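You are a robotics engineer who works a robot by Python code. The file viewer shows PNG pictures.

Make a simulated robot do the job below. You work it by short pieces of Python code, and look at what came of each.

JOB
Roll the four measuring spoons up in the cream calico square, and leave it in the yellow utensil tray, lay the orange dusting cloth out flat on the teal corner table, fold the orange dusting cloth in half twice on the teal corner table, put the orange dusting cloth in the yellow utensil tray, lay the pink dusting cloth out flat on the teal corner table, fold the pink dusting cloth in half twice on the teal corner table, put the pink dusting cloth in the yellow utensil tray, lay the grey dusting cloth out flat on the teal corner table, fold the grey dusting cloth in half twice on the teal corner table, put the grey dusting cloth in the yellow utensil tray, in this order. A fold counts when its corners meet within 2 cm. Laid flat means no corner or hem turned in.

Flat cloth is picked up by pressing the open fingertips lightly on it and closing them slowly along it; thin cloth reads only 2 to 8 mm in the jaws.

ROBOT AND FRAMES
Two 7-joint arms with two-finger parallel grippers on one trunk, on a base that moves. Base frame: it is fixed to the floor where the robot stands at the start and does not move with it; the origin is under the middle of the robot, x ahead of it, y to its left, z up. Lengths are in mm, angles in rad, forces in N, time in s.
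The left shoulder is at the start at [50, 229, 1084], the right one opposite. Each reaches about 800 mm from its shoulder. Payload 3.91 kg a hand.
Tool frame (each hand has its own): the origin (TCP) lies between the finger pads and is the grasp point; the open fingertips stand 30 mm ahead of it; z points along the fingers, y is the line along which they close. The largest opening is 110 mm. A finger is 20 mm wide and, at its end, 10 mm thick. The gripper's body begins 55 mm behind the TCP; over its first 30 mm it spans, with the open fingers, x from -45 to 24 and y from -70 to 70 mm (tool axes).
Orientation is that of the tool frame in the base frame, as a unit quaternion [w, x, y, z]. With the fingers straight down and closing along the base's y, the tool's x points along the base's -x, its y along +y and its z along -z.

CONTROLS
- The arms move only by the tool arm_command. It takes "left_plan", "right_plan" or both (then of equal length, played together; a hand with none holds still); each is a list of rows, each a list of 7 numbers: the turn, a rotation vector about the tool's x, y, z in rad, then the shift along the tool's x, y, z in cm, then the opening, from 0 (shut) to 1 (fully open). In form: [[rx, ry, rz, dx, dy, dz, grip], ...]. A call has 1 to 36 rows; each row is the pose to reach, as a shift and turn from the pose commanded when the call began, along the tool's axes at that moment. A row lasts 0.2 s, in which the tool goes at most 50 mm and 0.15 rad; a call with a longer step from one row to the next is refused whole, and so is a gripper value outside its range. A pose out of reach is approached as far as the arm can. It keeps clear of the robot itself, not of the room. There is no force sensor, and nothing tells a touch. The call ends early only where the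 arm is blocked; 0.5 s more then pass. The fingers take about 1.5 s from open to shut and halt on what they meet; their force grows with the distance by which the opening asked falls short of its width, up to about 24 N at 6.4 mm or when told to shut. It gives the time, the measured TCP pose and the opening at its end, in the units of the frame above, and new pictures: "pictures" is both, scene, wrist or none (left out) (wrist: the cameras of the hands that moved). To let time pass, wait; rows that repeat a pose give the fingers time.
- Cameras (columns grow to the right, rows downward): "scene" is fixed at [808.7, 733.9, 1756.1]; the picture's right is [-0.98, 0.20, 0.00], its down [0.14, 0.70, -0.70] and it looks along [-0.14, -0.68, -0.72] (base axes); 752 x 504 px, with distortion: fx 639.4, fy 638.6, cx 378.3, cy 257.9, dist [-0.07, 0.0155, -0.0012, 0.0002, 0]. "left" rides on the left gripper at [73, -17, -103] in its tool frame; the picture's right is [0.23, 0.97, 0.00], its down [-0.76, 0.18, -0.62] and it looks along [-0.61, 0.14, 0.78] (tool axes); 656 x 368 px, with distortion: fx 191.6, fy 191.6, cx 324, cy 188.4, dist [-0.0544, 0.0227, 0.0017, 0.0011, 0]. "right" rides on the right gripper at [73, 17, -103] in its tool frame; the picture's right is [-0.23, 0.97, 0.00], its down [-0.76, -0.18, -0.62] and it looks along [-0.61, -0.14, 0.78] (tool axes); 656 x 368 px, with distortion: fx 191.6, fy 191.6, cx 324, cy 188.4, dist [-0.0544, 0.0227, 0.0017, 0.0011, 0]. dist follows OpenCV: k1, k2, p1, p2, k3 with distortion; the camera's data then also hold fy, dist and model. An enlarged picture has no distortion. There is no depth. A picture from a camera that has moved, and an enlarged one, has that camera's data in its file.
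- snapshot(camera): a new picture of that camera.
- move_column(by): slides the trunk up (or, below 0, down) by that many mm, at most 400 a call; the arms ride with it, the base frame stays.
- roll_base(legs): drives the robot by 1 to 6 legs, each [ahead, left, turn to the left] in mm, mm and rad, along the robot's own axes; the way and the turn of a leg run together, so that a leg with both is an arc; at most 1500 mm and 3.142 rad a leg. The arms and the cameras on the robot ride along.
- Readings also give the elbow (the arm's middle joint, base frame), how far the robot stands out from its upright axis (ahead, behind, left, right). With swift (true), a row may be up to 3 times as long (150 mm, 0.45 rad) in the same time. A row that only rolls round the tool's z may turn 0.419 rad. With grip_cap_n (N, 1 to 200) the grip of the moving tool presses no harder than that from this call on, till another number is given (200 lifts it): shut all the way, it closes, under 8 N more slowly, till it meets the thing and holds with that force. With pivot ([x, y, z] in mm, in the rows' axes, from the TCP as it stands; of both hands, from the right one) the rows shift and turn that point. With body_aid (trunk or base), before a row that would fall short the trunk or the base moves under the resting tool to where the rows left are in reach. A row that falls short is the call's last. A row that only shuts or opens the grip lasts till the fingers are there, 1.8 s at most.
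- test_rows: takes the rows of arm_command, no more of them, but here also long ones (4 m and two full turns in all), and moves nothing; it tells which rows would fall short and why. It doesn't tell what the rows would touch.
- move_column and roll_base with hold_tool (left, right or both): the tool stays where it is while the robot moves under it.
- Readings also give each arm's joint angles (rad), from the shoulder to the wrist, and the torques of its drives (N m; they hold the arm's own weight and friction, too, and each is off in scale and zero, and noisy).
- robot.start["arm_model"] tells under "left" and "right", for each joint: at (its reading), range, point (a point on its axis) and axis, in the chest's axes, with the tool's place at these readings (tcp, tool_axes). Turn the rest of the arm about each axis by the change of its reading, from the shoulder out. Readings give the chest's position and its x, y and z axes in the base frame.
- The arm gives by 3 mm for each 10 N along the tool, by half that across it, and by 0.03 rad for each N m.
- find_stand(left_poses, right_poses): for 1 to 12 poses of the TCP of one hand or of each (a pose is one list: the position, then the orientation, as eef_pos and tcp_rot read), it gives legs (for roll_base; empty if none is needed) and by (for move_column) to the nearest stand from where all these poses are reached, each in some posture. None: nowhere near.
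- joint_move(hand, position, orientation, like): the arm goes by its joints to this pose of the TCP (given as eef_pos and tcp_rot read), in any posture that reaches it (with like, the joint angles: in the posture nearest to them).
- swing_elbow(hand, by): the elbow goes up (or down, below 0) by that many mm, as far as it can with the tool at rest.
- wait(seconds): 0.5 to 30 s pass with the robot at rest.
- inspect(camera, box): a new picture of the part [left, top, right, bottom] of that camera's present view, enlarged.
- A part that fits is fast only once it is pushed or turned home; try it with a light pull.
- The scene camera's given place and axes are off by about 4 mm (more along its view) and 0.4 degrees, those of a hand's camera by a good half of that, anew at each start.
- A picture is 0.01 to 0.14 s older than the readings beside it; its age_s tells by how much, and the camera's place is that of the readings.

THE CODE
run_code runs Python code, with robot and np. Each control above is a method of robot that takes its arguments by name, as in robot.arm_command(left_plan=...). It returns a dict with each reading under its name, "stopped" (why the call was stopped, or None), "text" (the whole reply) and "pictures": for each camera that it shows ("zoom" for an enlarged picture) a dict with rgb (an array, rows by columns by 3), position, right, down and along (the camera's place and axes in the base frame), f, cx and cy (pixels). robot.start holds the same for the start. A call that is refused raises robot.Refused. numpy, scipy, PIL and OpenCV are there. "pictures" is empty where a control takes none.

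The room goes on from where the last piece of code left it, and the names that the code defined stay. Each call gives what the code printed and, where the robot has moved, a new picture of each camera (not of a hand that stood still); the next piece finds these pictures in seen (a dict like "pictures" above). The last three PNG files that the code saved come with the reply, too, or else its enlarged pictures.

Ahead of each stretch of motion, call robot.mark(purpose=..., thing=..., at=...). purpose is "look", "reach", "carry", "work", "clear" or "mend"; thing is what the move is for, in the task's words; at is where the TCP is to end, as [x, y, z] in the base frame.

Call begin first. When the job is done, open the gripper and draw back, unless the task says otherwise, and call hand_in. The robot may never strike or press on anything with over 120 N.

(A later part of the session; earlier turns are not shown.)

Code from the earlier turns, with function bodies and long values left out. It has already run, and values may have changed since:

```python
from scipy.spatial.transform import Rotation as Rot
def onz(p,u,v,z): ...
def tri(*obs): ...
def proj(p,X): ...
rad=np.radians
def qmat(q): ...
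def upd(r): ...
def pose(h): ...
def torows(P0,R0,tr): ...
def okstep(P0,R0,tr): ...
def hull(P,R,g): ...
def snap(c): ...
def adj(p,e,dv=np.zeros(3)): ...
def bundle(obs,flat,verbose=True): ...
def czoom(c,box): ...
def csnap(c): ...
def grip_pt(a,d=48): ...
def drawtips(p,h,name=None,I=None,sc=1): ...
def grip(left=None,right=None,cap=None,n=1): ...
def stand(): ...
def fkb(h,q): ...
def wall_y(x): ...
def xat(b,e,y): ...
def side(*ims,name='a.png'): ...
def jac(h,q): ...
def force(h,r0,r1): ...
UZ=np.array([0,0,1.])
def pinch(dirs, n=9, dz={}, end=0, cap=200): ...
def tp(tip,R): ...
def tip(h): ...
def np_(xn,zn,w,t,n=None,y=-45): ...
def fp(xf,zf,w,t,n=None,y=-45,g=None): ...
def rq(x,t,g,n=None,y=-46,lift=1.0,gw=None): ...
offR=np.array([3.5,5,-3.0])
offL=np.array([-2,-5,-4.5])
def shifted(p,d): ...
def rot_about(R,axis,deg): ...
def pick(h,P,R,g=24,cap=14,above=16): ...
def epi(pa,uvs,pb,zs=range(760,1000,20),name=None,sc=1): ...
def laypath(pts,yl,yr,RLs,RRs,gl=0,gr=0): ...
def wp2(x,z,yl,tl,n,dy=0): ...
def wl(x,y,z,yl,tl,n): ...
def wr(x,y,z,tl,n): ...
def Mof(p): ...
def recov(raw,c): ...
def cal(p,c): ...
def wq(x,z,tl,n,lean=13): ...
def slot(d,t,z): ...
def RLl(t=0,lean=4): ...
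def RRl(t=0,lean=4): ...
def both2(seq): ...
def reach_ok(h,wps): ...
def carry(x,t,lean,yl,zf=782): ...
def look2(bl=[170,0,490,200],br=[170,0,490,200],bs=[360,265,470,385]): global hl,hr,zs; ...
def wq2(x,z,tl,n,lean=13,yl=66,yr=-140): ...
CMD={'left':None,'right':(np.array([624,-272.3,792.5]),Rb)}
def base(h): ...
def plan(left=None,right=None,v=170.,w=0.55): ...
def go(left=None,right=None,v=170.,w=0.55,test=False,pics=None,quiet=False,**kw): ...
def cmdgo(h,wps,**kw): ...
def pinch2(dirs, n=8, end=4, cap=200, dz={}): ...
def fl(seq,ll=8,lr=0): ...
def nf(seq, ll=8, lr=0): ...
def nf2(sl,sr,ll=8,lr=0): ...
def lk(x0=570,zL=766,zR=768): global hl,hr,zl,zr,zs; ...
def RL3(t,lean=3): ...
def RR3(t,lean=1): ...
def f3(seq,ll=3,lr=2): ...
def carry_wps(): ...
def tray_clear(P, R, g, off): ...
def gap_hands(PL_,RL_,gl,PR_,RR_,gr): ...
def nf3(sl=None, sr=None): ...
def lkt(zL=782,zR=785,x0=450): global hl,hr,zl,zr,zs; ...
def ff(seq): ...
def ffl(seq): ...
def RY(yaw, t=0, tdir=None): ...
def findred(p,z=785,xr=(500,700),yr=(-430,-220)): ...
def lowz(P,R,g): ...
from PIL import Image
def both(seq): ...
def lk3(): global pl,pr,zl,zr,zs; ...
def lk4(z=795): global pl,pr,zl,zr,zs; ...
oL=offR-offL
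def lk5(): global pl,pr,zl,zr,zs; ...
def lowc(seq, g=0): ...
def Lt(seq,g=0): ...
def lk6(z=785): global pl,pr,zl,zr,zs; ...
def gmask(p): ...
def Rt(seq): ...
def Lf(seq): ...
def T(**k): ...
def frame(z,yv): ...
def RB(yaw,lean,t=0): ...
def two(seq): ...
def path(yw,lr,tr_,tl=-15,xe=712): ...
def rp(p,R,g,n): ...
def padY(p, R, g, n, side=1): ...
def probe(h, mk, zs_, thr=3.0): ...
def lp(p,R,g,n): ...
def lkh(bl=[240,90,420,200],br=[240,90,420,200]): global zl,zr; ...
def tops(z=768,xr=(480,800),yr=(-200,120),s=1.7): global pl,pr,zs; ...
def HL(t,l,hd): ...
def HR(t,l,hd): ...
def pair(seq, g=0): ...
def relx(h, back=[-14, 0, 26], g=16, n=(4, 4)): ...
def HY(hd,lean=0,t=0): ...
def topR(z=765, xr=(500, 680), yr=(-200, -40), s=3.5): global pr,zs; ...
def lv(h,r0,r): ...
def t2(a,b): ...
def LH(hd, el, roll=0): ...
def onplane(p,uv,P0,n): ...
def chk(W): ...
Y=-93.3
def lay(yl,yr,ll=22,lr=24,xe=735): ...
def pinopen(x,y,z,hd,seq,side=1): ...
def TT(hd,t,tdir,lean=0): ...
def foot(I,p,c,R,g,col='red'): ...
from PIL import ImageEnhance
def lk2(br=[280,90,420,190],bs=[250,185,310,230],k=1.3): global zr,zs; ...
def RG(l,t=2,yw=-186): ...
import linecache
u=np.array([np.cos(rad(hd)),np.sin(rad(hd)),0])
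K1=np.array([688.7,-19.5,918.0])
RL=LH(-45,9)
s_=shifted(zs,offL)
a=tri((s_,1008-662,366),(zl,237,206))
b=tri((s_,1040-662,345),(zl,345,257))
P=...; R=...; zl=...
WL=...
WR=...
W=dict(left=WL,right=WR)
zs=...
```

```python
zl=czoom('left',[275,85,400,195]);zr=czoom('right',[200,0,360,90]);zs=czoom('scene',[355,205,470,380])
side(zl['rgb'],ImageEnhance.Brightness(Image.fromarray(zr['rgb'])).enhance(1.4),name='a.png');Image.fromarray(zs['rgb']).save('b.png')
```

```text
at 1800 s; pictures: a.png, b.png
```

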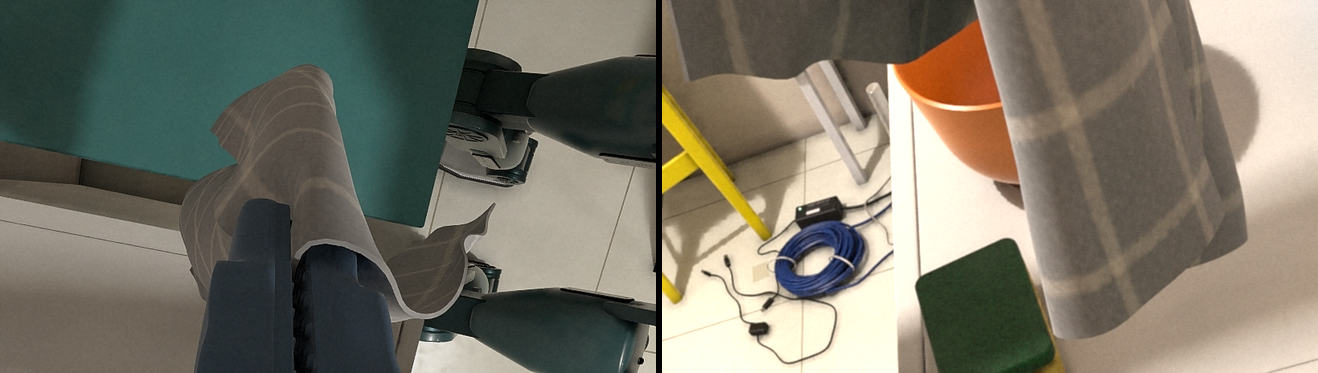

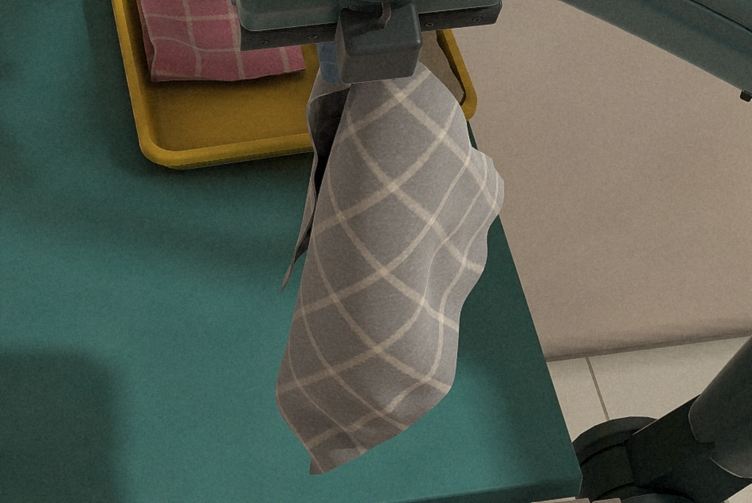

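```python
l_=shifted(zl,oL)
K0=tri((l_,493,203),(zr,688-662,80));print('K0',K0)
zl2=czoom('left',[335,125,395,185]);zr2=czoom('right',[200,0,290,45])
side(zl2['rgb'],ImageEnhance.Brightness(Image.fromarray(zr2['rgb'])).enhance(1.5),name='a.png')
print(proj(shifted(zs,offR),K0[0]))
for uv in[(741-662,74),(800-662,72),(850-662,60),(900-662,62),(975-662,20)]:
    print(uv,[ (z,np.round(proj(l_,onz(zr,*uv,z))[0])) for z in(K0[0][2]-30,K0[0][2]-15,K0[0][2])])
```

```text
K0 (array([ 542.09484452,  105.20919426, 1027.64821082]), [1.0, 1.0])
[[532.97140631 196.97145699]]
(79, 74) [(np.float64(997.6482108243456), array([464., 323.])), (np.float64(1012.6482108243456), array([466., 260.])), (np.float64(1027.6482108243456), array([469., 186.]))]
(138, 72) [(np.float64(997.6482108243456), array([429., 298.])), (np.float64(1012.6482108243456), array([433., 235.])), (np.float64(1027.6482108243456), array([438., 162.]))]
(188, 60) [(np.float64(997.6482108243456), array([399., 287.])), (np.float64(1012.6482108243456), array([404., 224.])), (np.float64(1027.6482108243456), array([410., 150.]))]
(238, 62) [(np.float64(997.6482108243456), array([372., 263.])), (np.float64(1012.6482108243456), array([378., 200.])), (np.float64(1027.6482108243456), array([385., 127.]))]
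(313, 20) [(np.float64(997.6482108243456), array([321., 268.])), (np.float64(1012.6482108243456), array([329., 205.])), (np.float64(1027.6482108243456), array([339., 131.]))]
at 1803 s; pictures: a.png
```

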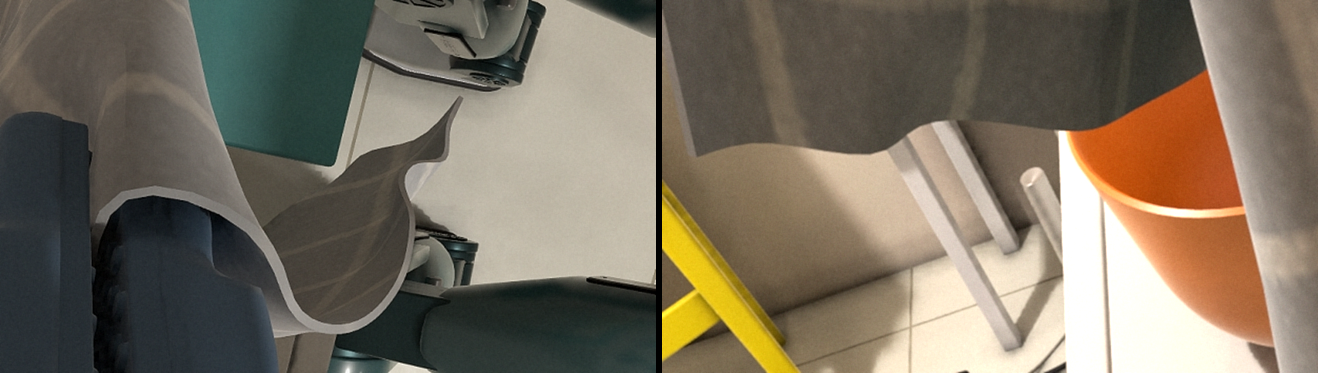

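```python
l2=shifted(zl2,oL)
def cross_curve(pa,uv,pb,poly):
    Q=np.vstack([np.linspace(poly[i],poly[i+1],30) for i in range(len(poly)-1)])
    res=[tri((pa,*uv),(pb,*q)) for q in Q];i=int(np.argmin([r[1][0]+1e-3*abs(k-len(Q)/2) for k,r in enumerate(res)]))
    return res[i][0].round(1),res[i][1][0],Q[i].round()
print(tri((l2,460,97),(zr2,35,156)))
sidep=[(460,97),(445,115),(430,132),(405,142),(370,150),(345,165),(325,183),(290,195),(262,222)]
for uv in[(75,143),(148,149),(220,153),(278,122),(410,130)]: print('side',uv,cross_curve(zr2,uv,l2,sidep))
topp=[(460,97),(452,125),(448,152),(415,168),(408,190),(415,230),(405,275),(380,310)]
for uv in[(25,110),(15,60),(3,10)]: print('top',uv,cross_curve(zr2,uv,l2,topp))
zs=czoom('scene',[415,235,460,300]);Image.fromarray(zs['rgb']).save('b.png');print(proj(shifted(zs,offR),K0[0]))
Image.fromarray(csnap('right')['rgb']).save('c.png')
```

```text
(array([ 544.96163952,   99.7519678 , 1030.65800567]), [1.5, 1.5])
side (75, 143) (array([ 548.1,  103.8, 1029.1]), 0.0, array([448., 111.]))
side (148, 149) (array([ 554.1,  112.3, 1021.8]), 0.0, array([408., 141.]))
side (220, 153) (array([ 562.4,  116.6, 1016.4]), 0.1, array([367., 152.]))
side (278, 122) (array([ 570.5,  125.8, 1013.1]), 0.0, array([326., 182.]))
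side (410, 130) (array([ 584.5,  139.4, 1000.3]), 2.3, array([262., 222.]))
top (25, 110) (array([ 547.3,  100.1, 1035.4]), 1.2, array([460.,  97.]))
top (15, 60) (array([ 549.7,  100.7, 1040.1]), 0.9, array([460.,  98.]))
top (3, 10) (array([ 551.9,  101.1, 1044.8]), 0.7, array([460.,  98.]))
[[607.13197282 299.16082913]]
at 1803 s; pictures: b.png, c.png
```

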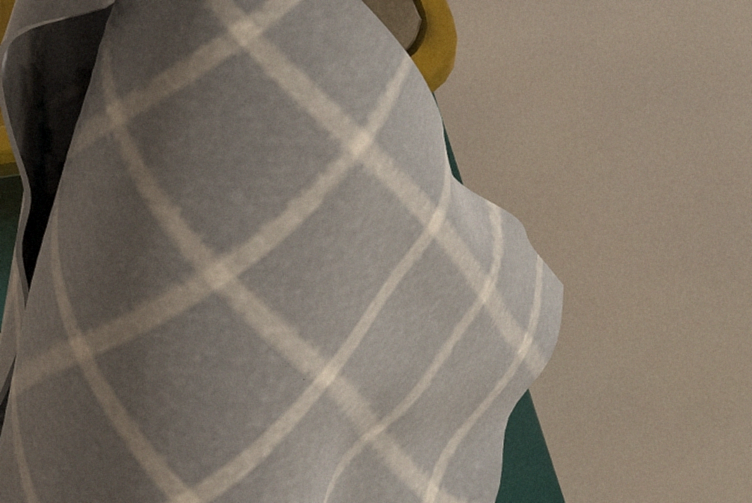

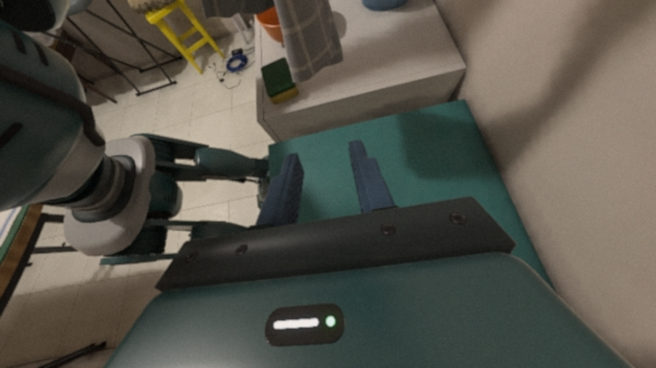

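```python
D=35;Q=Rot.from_rotvec([0,0,rad(D)]).as_matrix()
gl=tip('left');new=np.array([700,140,1140.])
K0=np.array([544,101,1030.]);K0n=new+oL+Q@(K0-gl-oL)
sd=Q@np.array([.62,.6,-.45]);sd/=np.linalg.norm(sd);nn=Q@np.array([.6,-.78,-.15])
RR=frame(sd,nn);print(K0n.round(1),RR.round(2))
if RR[2,0]<0: RR=frame(sd,-nn)
robot.mark(purpose='reach',thing='grey dusting cloth',at=[float(v) for v in K0n-8*sd+13*RR[:,0]])
W=dict(left=[lp(new,Q@RLl(0,25),0,9)],right=[rp(K0n-85*sd+8*RR[:,0],RR,36,9)]);chk(W)
if go(**W,test=True):
    r=go(**W,grip_cap_n=8);robot.wait(seconds=1.5)
    zr=czoom('right',[240,20,420,170]);zl=czoom('left',[335,110,410,190]);side(zr['rgb'],zl['rgb'],name='b.png')
```

```text
[ 629.7   61.7 1000.6] [[ 0.27  0.95  0.17]
 [ 0.41 -0.27  0.87]
 [ 0.87 -0.16 -0.46]]
tip distance 205..267, least gap 185
left rows 9 min tip z 1136 body z 1198 max x 752 y 89..269
right rows 9 min tip z 994 body z 1012 max x 700 y -238..3
every row is in reach
t 1805.7 stopped: None
  left [694.7, 150.5, 1166.1] z [ 0.22 -0.36 -0.91] x [ 0.48 -0.77  0.42] w 2.1 elb [ 430.  418. 1312.] q [ 2.51  0.43 -2.19  1.42 -0.63  1.19 -0.27]
  right [613.6, -34.6, 1061.9] z [ 0.17  0.87 -0.46] x [0.27 0.41 0.87] w 36.1 elb [ 377. -416. 1107.] q [ 1.69  1.08 -1.5   1.99 -0.8   0.78 -0.56]
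at 1808 s; pictures: scene, right, left, b.png
```

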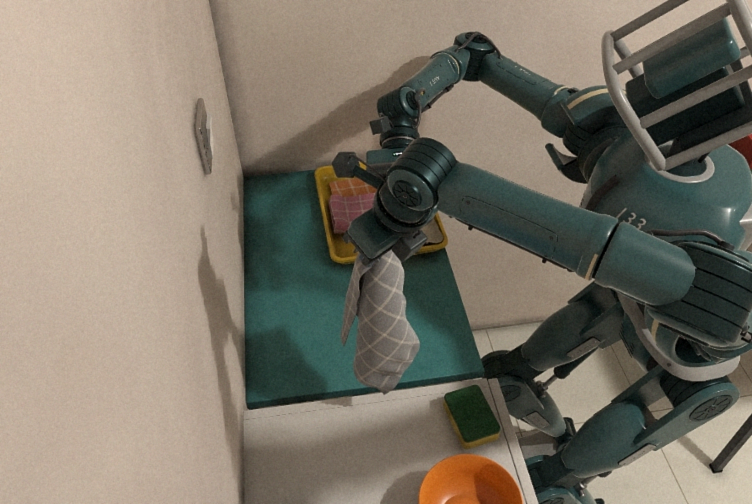

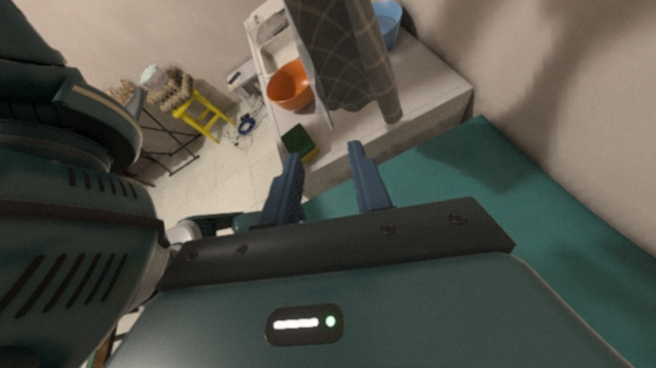

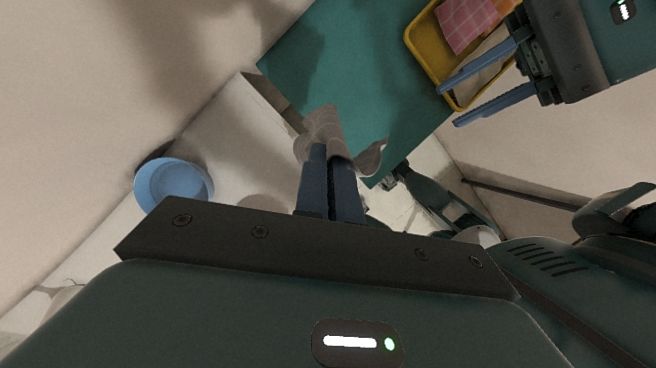

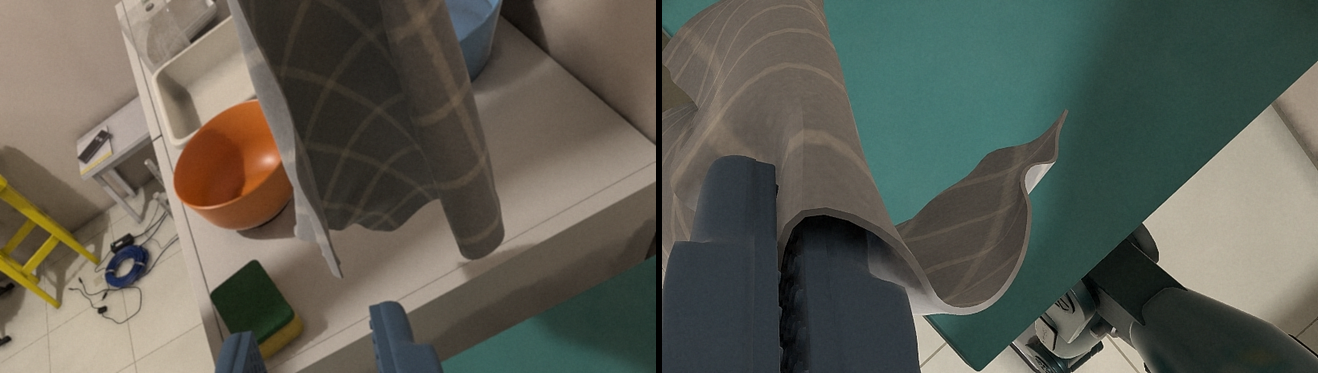

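```python
K0=tri((shifted(zl,oL),1066-662,109),(zr,341,279));print(K0,K0n)
K0=K0[0]
# tie the left camera's view to the right hand by its own fingertips
P,R=pose('right');print(proj(shifted(csnap('left'),oL),[P+30*R[:,2]+s*23*R[:,1] for s in(-1,1)]))
W=[rp(K0-25*sd+13*RR[:,0],RR,30,4),rp(K0+22*sd+13*RR[:,0],RR,27,4)]
if np.linalg.norm(K0-K0n)<10 and go(right=W,test=True):
    r=go(right=W,grip_cap_n=200)
    zr=czoom('right',[260,90,390,190]);zl=czoom('left',[345,110,430,180]);side(zr['rgb'],zl['rgb'],name='b.png')
```

```text
(array([ 637.43388007,   53.11978428, 1002.1604853 ]), [0.8, 0.8]) [ 629.71273064   61.71827247 1000.58652122]
[[455.97435935 123.46432909]
 [439.83568615  91.67249196]]
at 1808 s; pictures: none, as the robot has not moved
```

```python
W=[rp(K0-25*sd+13*RR[:,0],RR,32,4),rp(K0+21*sd+13*RR[:,0],RR,29,4)]
if go(right=W,test=True):
    r=go(right=W,grip_cap_n=200)
    zr=czoom('right',[260,90,390,190]);zl=czoom('left',[345,110,430,180]);side(zr['rgb'],zl['rgb'],name='b.png')
```

```text
right rows 8 min tip z 991 body z 992 max x 703 y -178..87
every row is in reach
t 1810.7 stopped: None
  right [640.2, 51.6, 1018.4] z [ 0.17  0.87 -0.46] x [0.27 0.41 0.87] w 29.4 elb [ 443. -366. 1107.] q [ 1.67  0.81 -1.63  1.92 -0.95  0.56 -0.44]
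at 1811 s; pictures: scene, right, b.png
```

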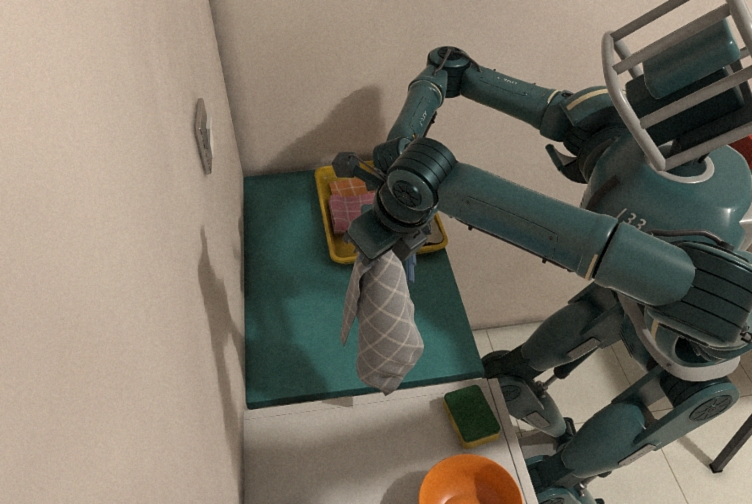

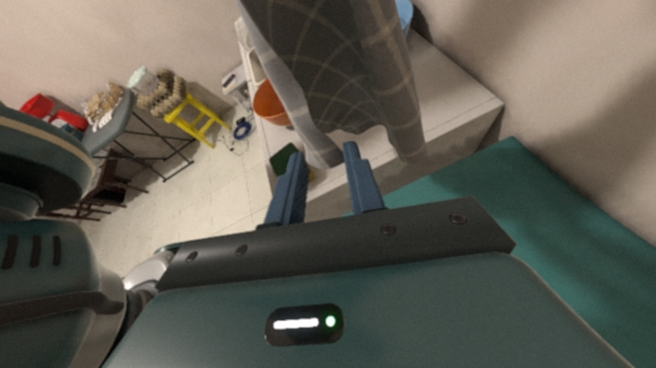

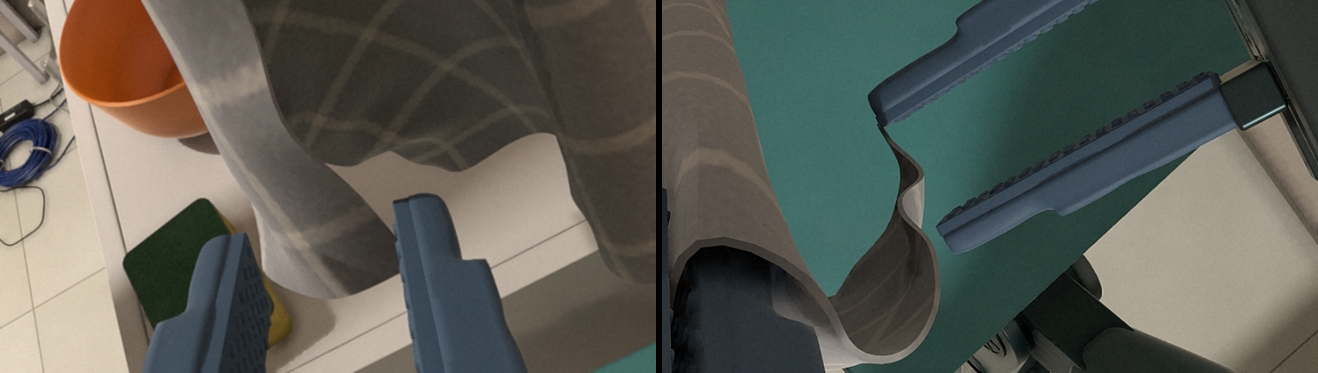

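```python
robot.mark(purpose='mend',thing='grey dusting cloth',at=[float(v) for v in K0-8*sd+13*RR[:,0]])
W=[rp(K0-2*sd+13*RR[:,0]+3*RR[:,1],RR,44,4)]
r=go(right=W,grip_cap_n=200);robot.wait(seconds=1.0)
zr=czoom('right',[260,90,390,190]);zl=czoom('left',[345,110,430,180]);side(zr['rgb'],zl['rgb'],name='b.png')
```

```text
t 1812.3 stopped: None
  right [639.0, 30.9, 1028.5] z [ 0.17  0.87 -0.46] x [0.27 0.41 0.87] w 43.7 elb [ 431. -378. 1106.] q [ 1.67  0.87 -1.59  1.92 -0.92  0.62 -0.48]
at 1814 s; pictures: scene, right, b.png
```

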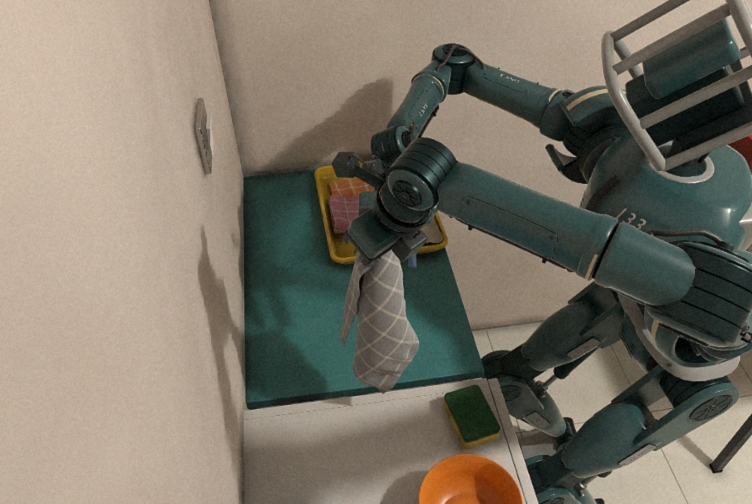

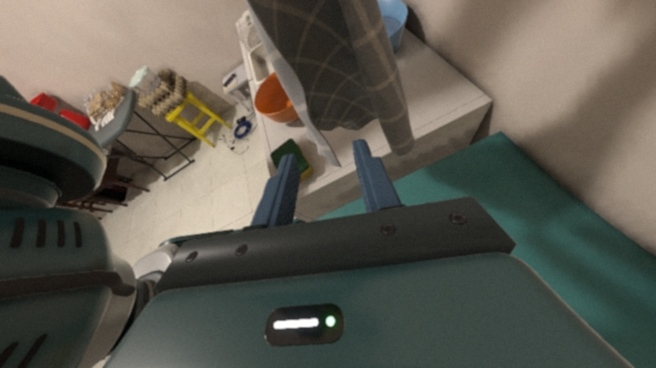

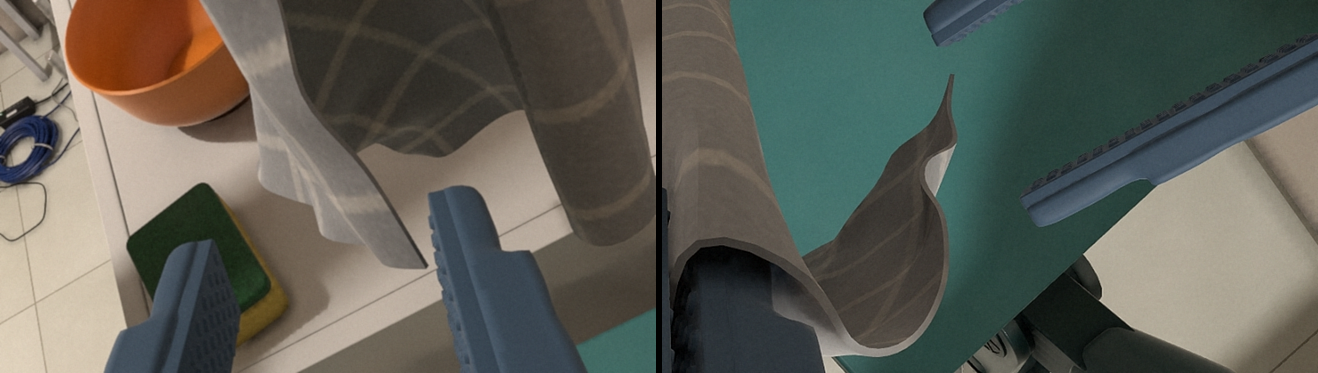

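```python
P,R=pose('right');l_=shifted(zl,oL)
f1=tri((l_,940-662,45),(zr,430,195));f2=tri((l_,1022-662,196),(zr,212,241))
k=tri((l_,951-662,74),(zr,427,268))
for n_,x in(('far pad corner',f1),('near pad corner',f2),('K0',k)): print(n_,((x[0]-P)@R).round(1),x[1])
sidep=[(289,74),(280,100),(265,122),(245,145),(228,160),(212,190),(190,215),(172,240),(143,258)]
for uv in[(385,264),(360,243),(322,232),(300,200),(260,180)]:
    x=cross_curve(zr,uv,l_,sidep);print('side',uv,((x[0]-P)@R).round(1),x[1:])
topp=[(289,74),(288,110),(293,145),(270,160),(265,180),(283,230),(284,270)]
for uv in[(390,205),(355,160),(310,115),(290,50)]:
    x=cross_curve(zr,uv,l_,topp);print('top',uv,((x[0]-P)@R).round(1),x[1:])
```

```text
far pad corner [10.  23.2 31.4] [1.0, 1.0]
near pad corner [ 10.4 -23.1  31.1] [1.6, 1.6]
K0 [-9.  18.  34.8] [1.2, 1.2]
side (385, 264) [-12.    9.7  45.3] (0.0, array([269., 116.]))
side (360, 243) [-15.2   3.6  64.4] (0.0, array([224., 167.]))
side (322, 232) [-23.4  -8.4  91.6] (0.5, array([173., 239.]))
side (300, 200) [-9.8 -9.9 87.6] (2.4, array([172., 240.]))
side (260, 180) [  1.2 -13.8  83. ] (7.1, array([173., 239.]))
top (390, 205) [ 8.3 13.7 34.1] (0.0, array([289.,  85.]))
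top (355, 160) [19.1  8.4 35.7] (0.0, array([288., 109.]))
top (310, 115) [29.8  1.6 36.6] (0.0, array([292., 138.]))
top (290, 50) [42.7  1.  35.1] (0.1, array([292., 141.]))
at 1814 s; pictures: none, as the robot has not moved
```

```python
P,R=CMD['right'];Pn=P+R@np.array([4,9,26.])
robot.mark(purpose='reach',thing='grey dusting cloth',at=[float(v) for v in Pn])
r=go(right=[(P+R@np.array([2,7,10.]),R,42,2),(Pn,R,36,3)],grip_cap_n=200,quiet=True)
zr=czoom('right',[260,90,390,190]);zl=czoom('left',[345,110,430,180]);side(zr['rgb'],zl['rgb'],name='b.png')
```

```text
at 1816 s; pictures: scene, right, b.png
```

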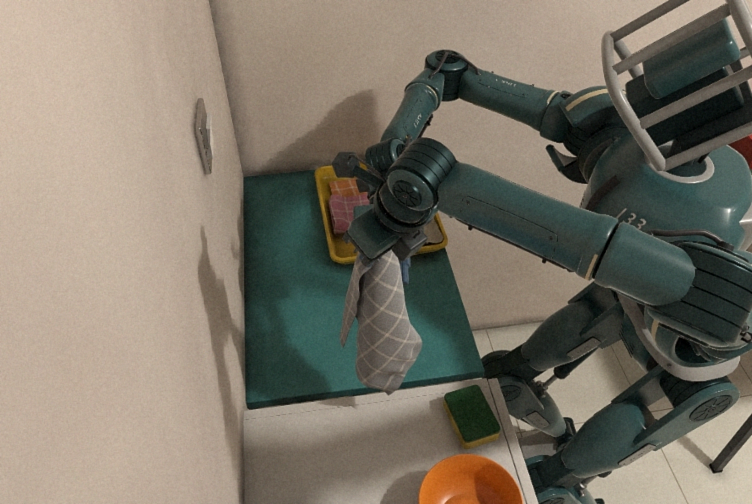

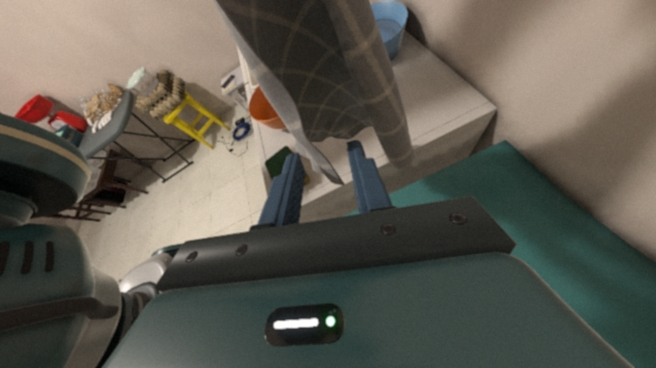

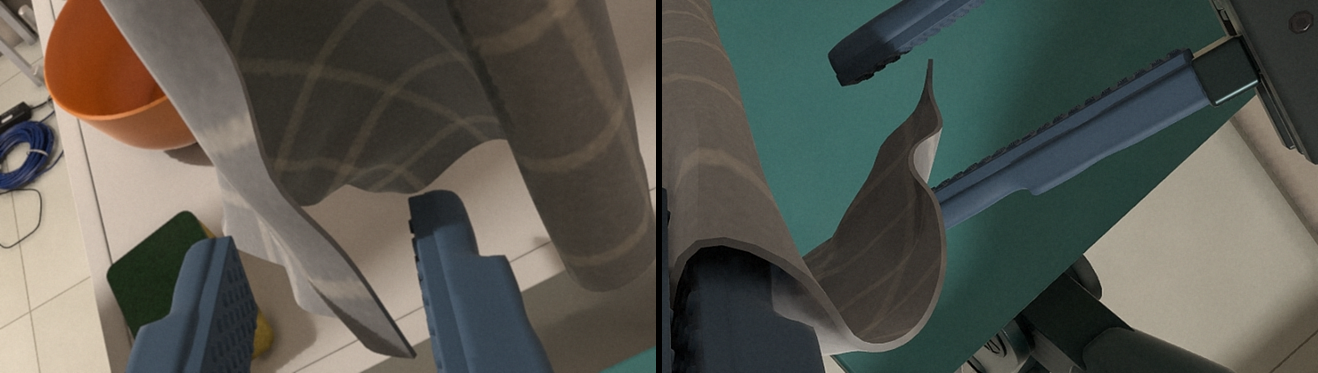

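```python
P,R=CMD['right']
r=go(right=[(P+R@np.array([0,-1,1.]),R,5,5)],grip_cap_n=200,quiet=True)
r=pinch2({'right':[0,0,0]},n=2,end=0,cap=8)
zr=czoom('right',[270,110,380,200]);zl=czoom('left',[345,110,430,180]);side(zr['rgb'],zl['rgb'],name='b.png')
print(tip('left')+oL,tip('right'))
```

```text
t 1825.2 stopped: None
  right [652.7, 53.7, 1017.9] z [ 0.17  0.87 -0.46] x [0.27 0.41 0.87] w 2.1 elb [ 450. -359. 1103.] q [ 1.65  0.78 -1.6   1.86 -0.94  0.59 -0.47]
[ 706.59806821  149.57660731 1140.38549504] [ 657.81336536   79.82177965 1004.06142628]
at 1825 s; pictures: scene, right, b.png
```

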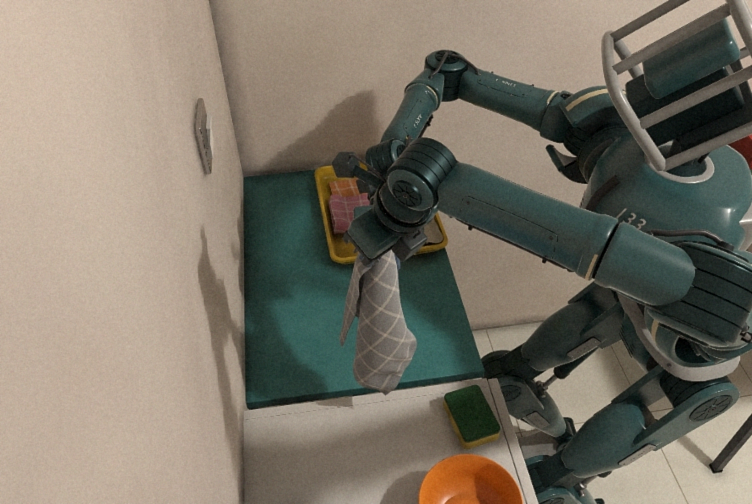

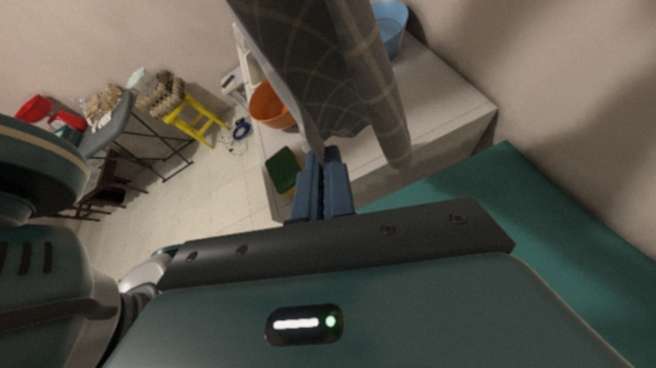

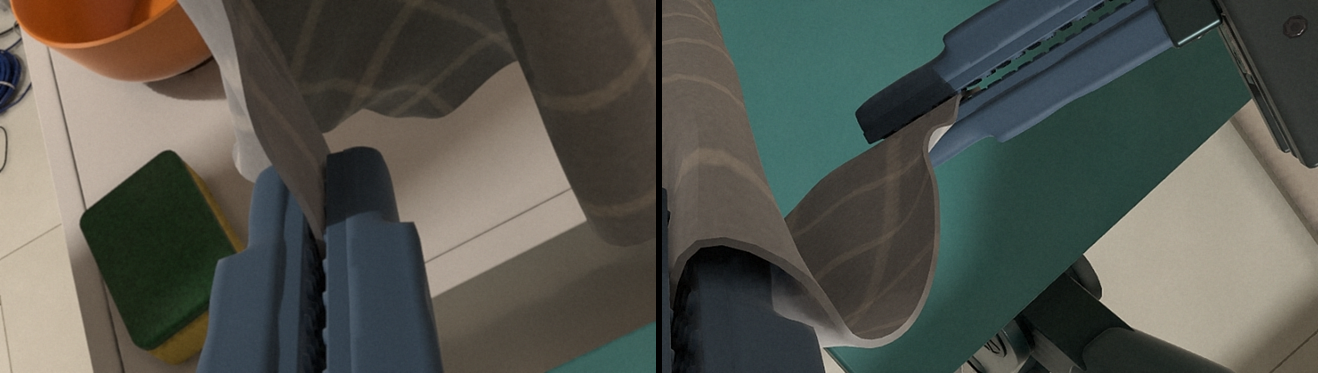

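```python
robot.mark(purpose='work',thing='grey dusting cloth',at=[525,-140,1055])
for ll,lr in((8,8),(12,12),(16,16),(20,22)):
    W=two([(525,1025,70,-142,(0,ll),(Y,lr,0),6)])
    W['left']=[lp([660,118,1100],rot_about(RLl(0,24),UZ,22),0,5),lp([592,92,1055],rot_about(RLl(0,18),UZ,8),0,5)]+W['left']
    W['right']=[rp([630,-15,1010],rot_about(RRl(0,46),UZ,-5),0,5),rp([575,-95,1020],RRl(0,26),0,5)]+W['right']
    ok=T(**W);print(ll,lr,ok);chk(W)
    if ok: break
for ll,lr in((8,8),(12,12),(16,16),(22,26)):
    WL=two([(436,1015,72,-146,(0,ll),(Y,lr,0),6),(432,945,72,-146,(0,ll),(Y,lr,0),5),(512,872,72,-146,(-4,ll),(Y,lr,-4),6)])['left']
    WR=two([(447,1015,72,-146,(0,ll),(Y,lr,0),6),(447,945,72,-146,(0,ll),(Y,lr,0),5),(512,872,72,-146,(-4,ll),(Y,lr,-4),6)])['right']
    print(ll,lr,T(left=W['left']+WL),T(right=W['right']+WR))
```

```text
8 8 True
tip distance 162..212, least gap 58
8 8 True True
12 12 True True
16 16 True True
22 26 True True
at 1825 s; pictures: scene
```

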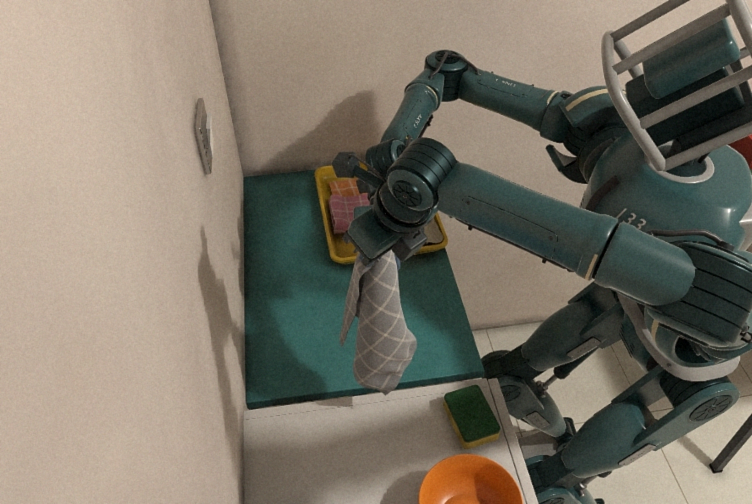

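```python
r=go(**W,grip_cap_n=8);robot.wait(seconds=1)
zs=czoom('scene',[380,150,560,370]);zl=czoom('left',[250,0,410,190]);zr=czoom('right',[240,0,400,190]);Image.fromarray(zs['rgb']).save('c.png');side(zl['rgb'],zr['rgb'],name='b.png')
```

```text
t 1828.9 stopped: None
  left [529.7, 76.1, 1050.7] z [-0.01 -0.14 -0.99] x [-0.06 -0.99  0.14] w 2.1 elb [ 434.  374. 1324.] q [ 2.51  0.28 -2.07  1.9  -0.67  1.11 -0.39]
  right [523.0, -133.7, 1052.1] z [ 0.    0.14 -0.99] x [0.06 0.99 0.14] w 2.1 elb [ 363. -408. 1178.] q [ 2.14  1.03 -1.67  2.12 -1.06  1.62 -0.44]
at 1830 s; pictures: scene, right, left, c.png, b.png
```

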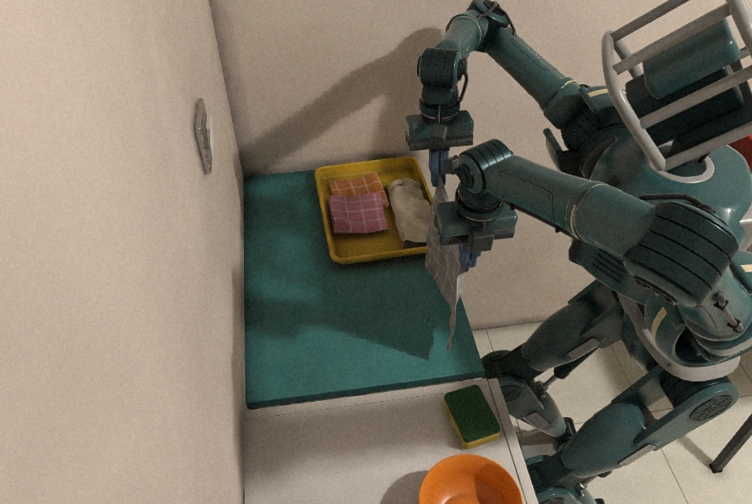

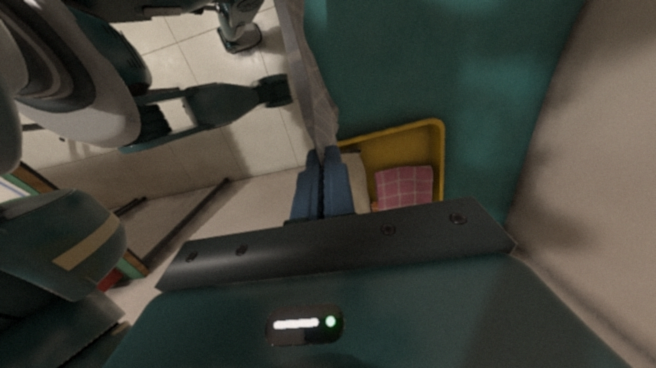

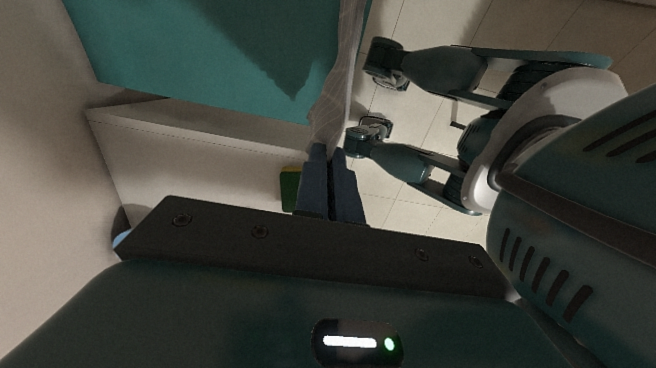

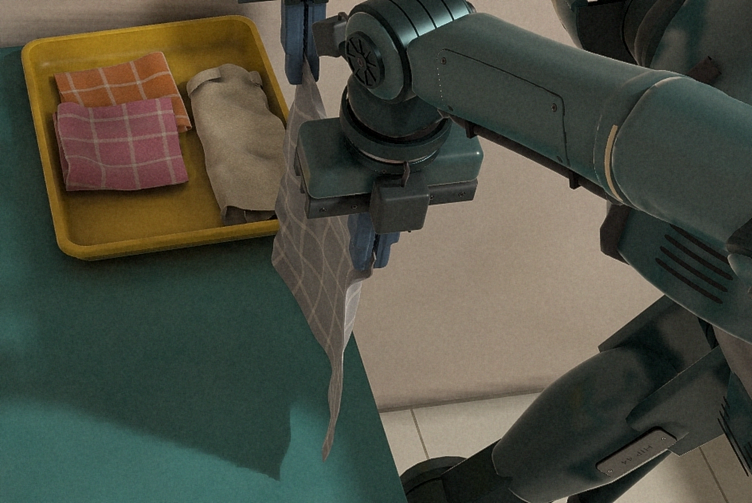

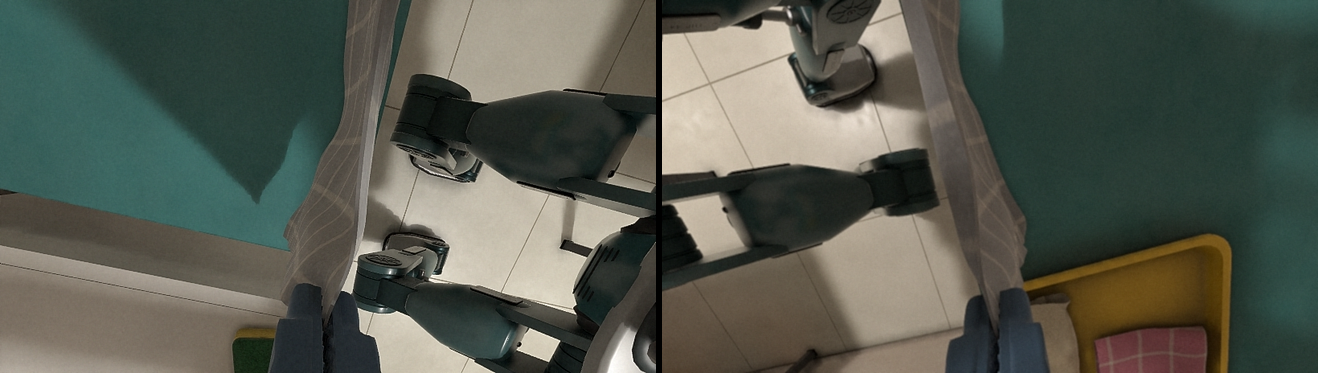

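```python
robot.mark(purpose='work',thing='grey dusting cloth',at=[745,-152,808])
yl,yr=71,-144
WL=two([(440,1015,yl,yr,(0,8),(Y,8,0),6),(433,1005,yl,yr,(0,8),(Y,8,0),2),(433,942,yl,yr,(0,8),(Y,8,0),5),(512,872,yl,yr,(-4,8),(Y,8,-4),6),(570,835,yl,yr,(-8,8),(Y,8,-8),5)])['left']
WR=two([(448,1015,yl,yr,(0,8),(Y,8,0),6),(442,1005,yl,yr,(0,8),(Y,8,0),2),(442,942,yl,yr,(0,8),(Y,8,0),5),(512,872,yl,yr,(-4,8),(Y,8,-4),6),(570,835,yl,yr,(-8,8),(Y,8,-8),5)])['right']
W=dict(left=WL,right=WR);chk(W)
if go(**W,test=True):
    r=go(**W,grip_cap_n=8)
    zs=czoom('scene',[380,230,520,400]);Image.fromarray(zs['rgb']).save('c.png')
```

```text
tip distance 213..216, least gap 58
left rows 24 min tip z 828 body z 898 max x 668 y -7..149
right rows 24 min tip z 829 body z 899 max x 659 y -206..-51
every row is in reach
t 1835.1 stopped: None
  left [577.7, 74.7, 859.3] z [-0.15 -0.13 -0.98] x [-0.04 -0.99  0.14] w 2.1 elb [ 523.  328. 1223.] q [ 2.07  0.14 -2.3   1.75 -0.84  0.84 -0.48]
  right [571.8, -138.0, 861.3] z [-0.13  0.15 -0.98] x [0.08 0.99 0.14] w 2.1 elb [ 411. -394. 1112.] q [ 1.74  0.94 -1.9   1.96 -1.36  1.31 -0.6 ]
at 1835 s; pictures: scene, right, left, c.png
```

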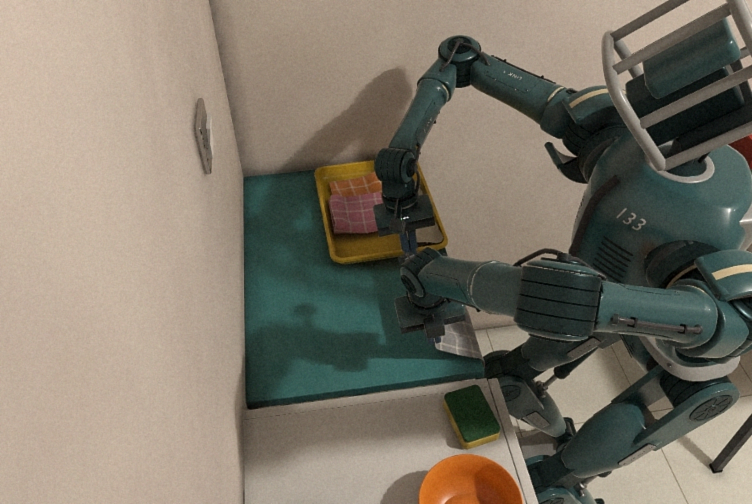

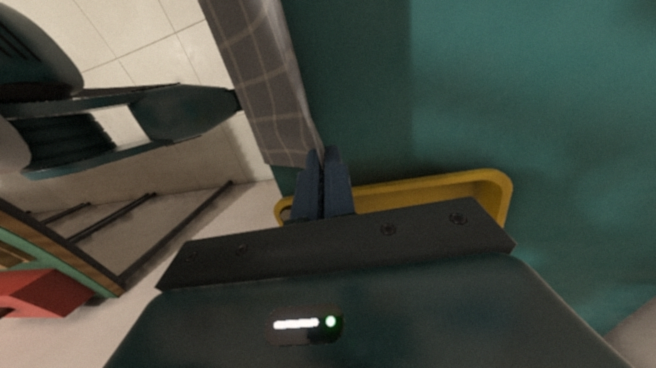

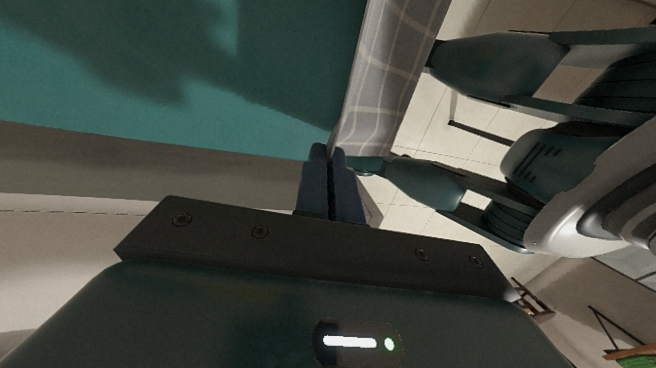

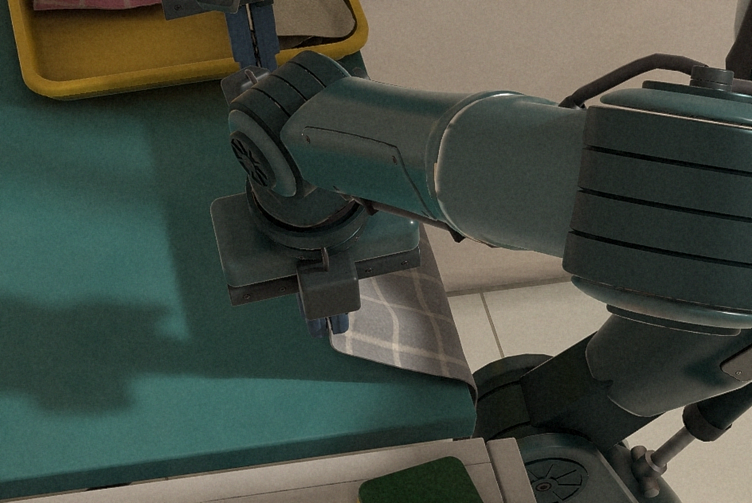

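```python
W2=two([(650,806,69,-146,(-12,8),(Y,8,-12),6),(742,781,69,-146,(-16,8),(Y,8,-16),7)])
print([tray_clear(*w[:3],offR+np.array([-15,0,0])) for w in W2['right']],[round(lowz(*w[:3]),1) for w in(W2['left'][-1],W2['right'][-1])]);chk(W2)
if go(**W2,test=True):
    r=go(**W2,grip_cap_n=8)
    tops(768,(460,800),(-200,130),1.8)
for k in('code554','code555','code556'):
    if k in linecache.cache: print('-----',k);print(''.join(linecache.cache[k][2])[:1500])
```

```text
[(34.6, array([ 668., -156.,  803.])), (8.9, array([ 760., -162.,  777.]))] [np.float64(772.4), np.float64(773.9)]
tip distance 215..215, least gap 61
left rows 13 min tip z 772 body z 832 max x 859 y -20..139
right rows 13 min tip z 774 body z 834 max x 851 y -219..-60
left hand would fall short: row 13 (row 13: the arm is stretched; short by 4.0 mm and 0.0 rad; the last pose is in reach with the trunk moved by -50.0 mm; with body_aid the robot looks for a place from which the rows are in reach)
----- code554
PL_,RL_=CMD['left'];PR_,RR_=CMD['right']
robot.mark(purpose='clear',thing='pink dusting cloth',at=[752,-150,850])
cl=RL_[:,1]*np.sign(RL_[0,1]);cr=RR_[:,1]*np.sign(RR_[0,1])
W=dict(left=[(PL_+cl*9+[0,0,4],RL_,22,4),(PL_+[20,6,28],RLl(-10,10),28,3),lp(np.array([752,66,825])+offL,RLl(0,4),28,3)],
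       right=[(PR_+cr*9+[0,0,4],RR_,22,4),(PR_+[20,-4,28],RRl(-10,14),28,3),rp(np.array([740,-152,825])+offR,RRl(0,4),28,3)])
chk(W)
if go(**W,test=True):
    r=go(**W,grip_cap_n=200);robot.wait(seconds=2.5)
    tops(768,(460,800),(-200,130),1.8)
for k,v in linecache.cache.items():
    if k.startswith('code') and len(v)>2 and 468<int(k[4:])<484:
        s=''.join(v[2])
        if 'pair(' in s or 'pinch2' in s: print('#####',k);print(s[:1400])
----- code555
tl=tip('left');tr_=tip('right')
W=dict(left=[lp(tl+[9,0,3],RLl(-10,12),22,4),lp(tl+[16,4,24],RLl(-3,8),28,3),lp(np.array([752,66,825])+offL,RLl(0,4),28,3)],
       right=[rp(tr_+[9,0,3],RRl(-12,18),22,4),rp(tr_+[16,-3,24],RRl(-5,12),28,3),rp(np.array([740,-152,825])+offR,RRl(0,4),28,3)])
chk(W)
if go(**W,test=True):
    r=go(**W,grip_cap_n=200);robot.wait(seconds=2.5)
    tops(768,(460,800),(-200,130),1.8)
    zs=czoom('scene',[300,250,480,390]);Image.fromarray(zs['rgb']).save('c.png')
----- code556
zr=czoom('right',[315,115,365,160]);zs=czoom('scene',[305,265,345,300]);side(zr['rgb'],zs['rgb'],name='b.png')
at 1836 s; pictures: scene
```

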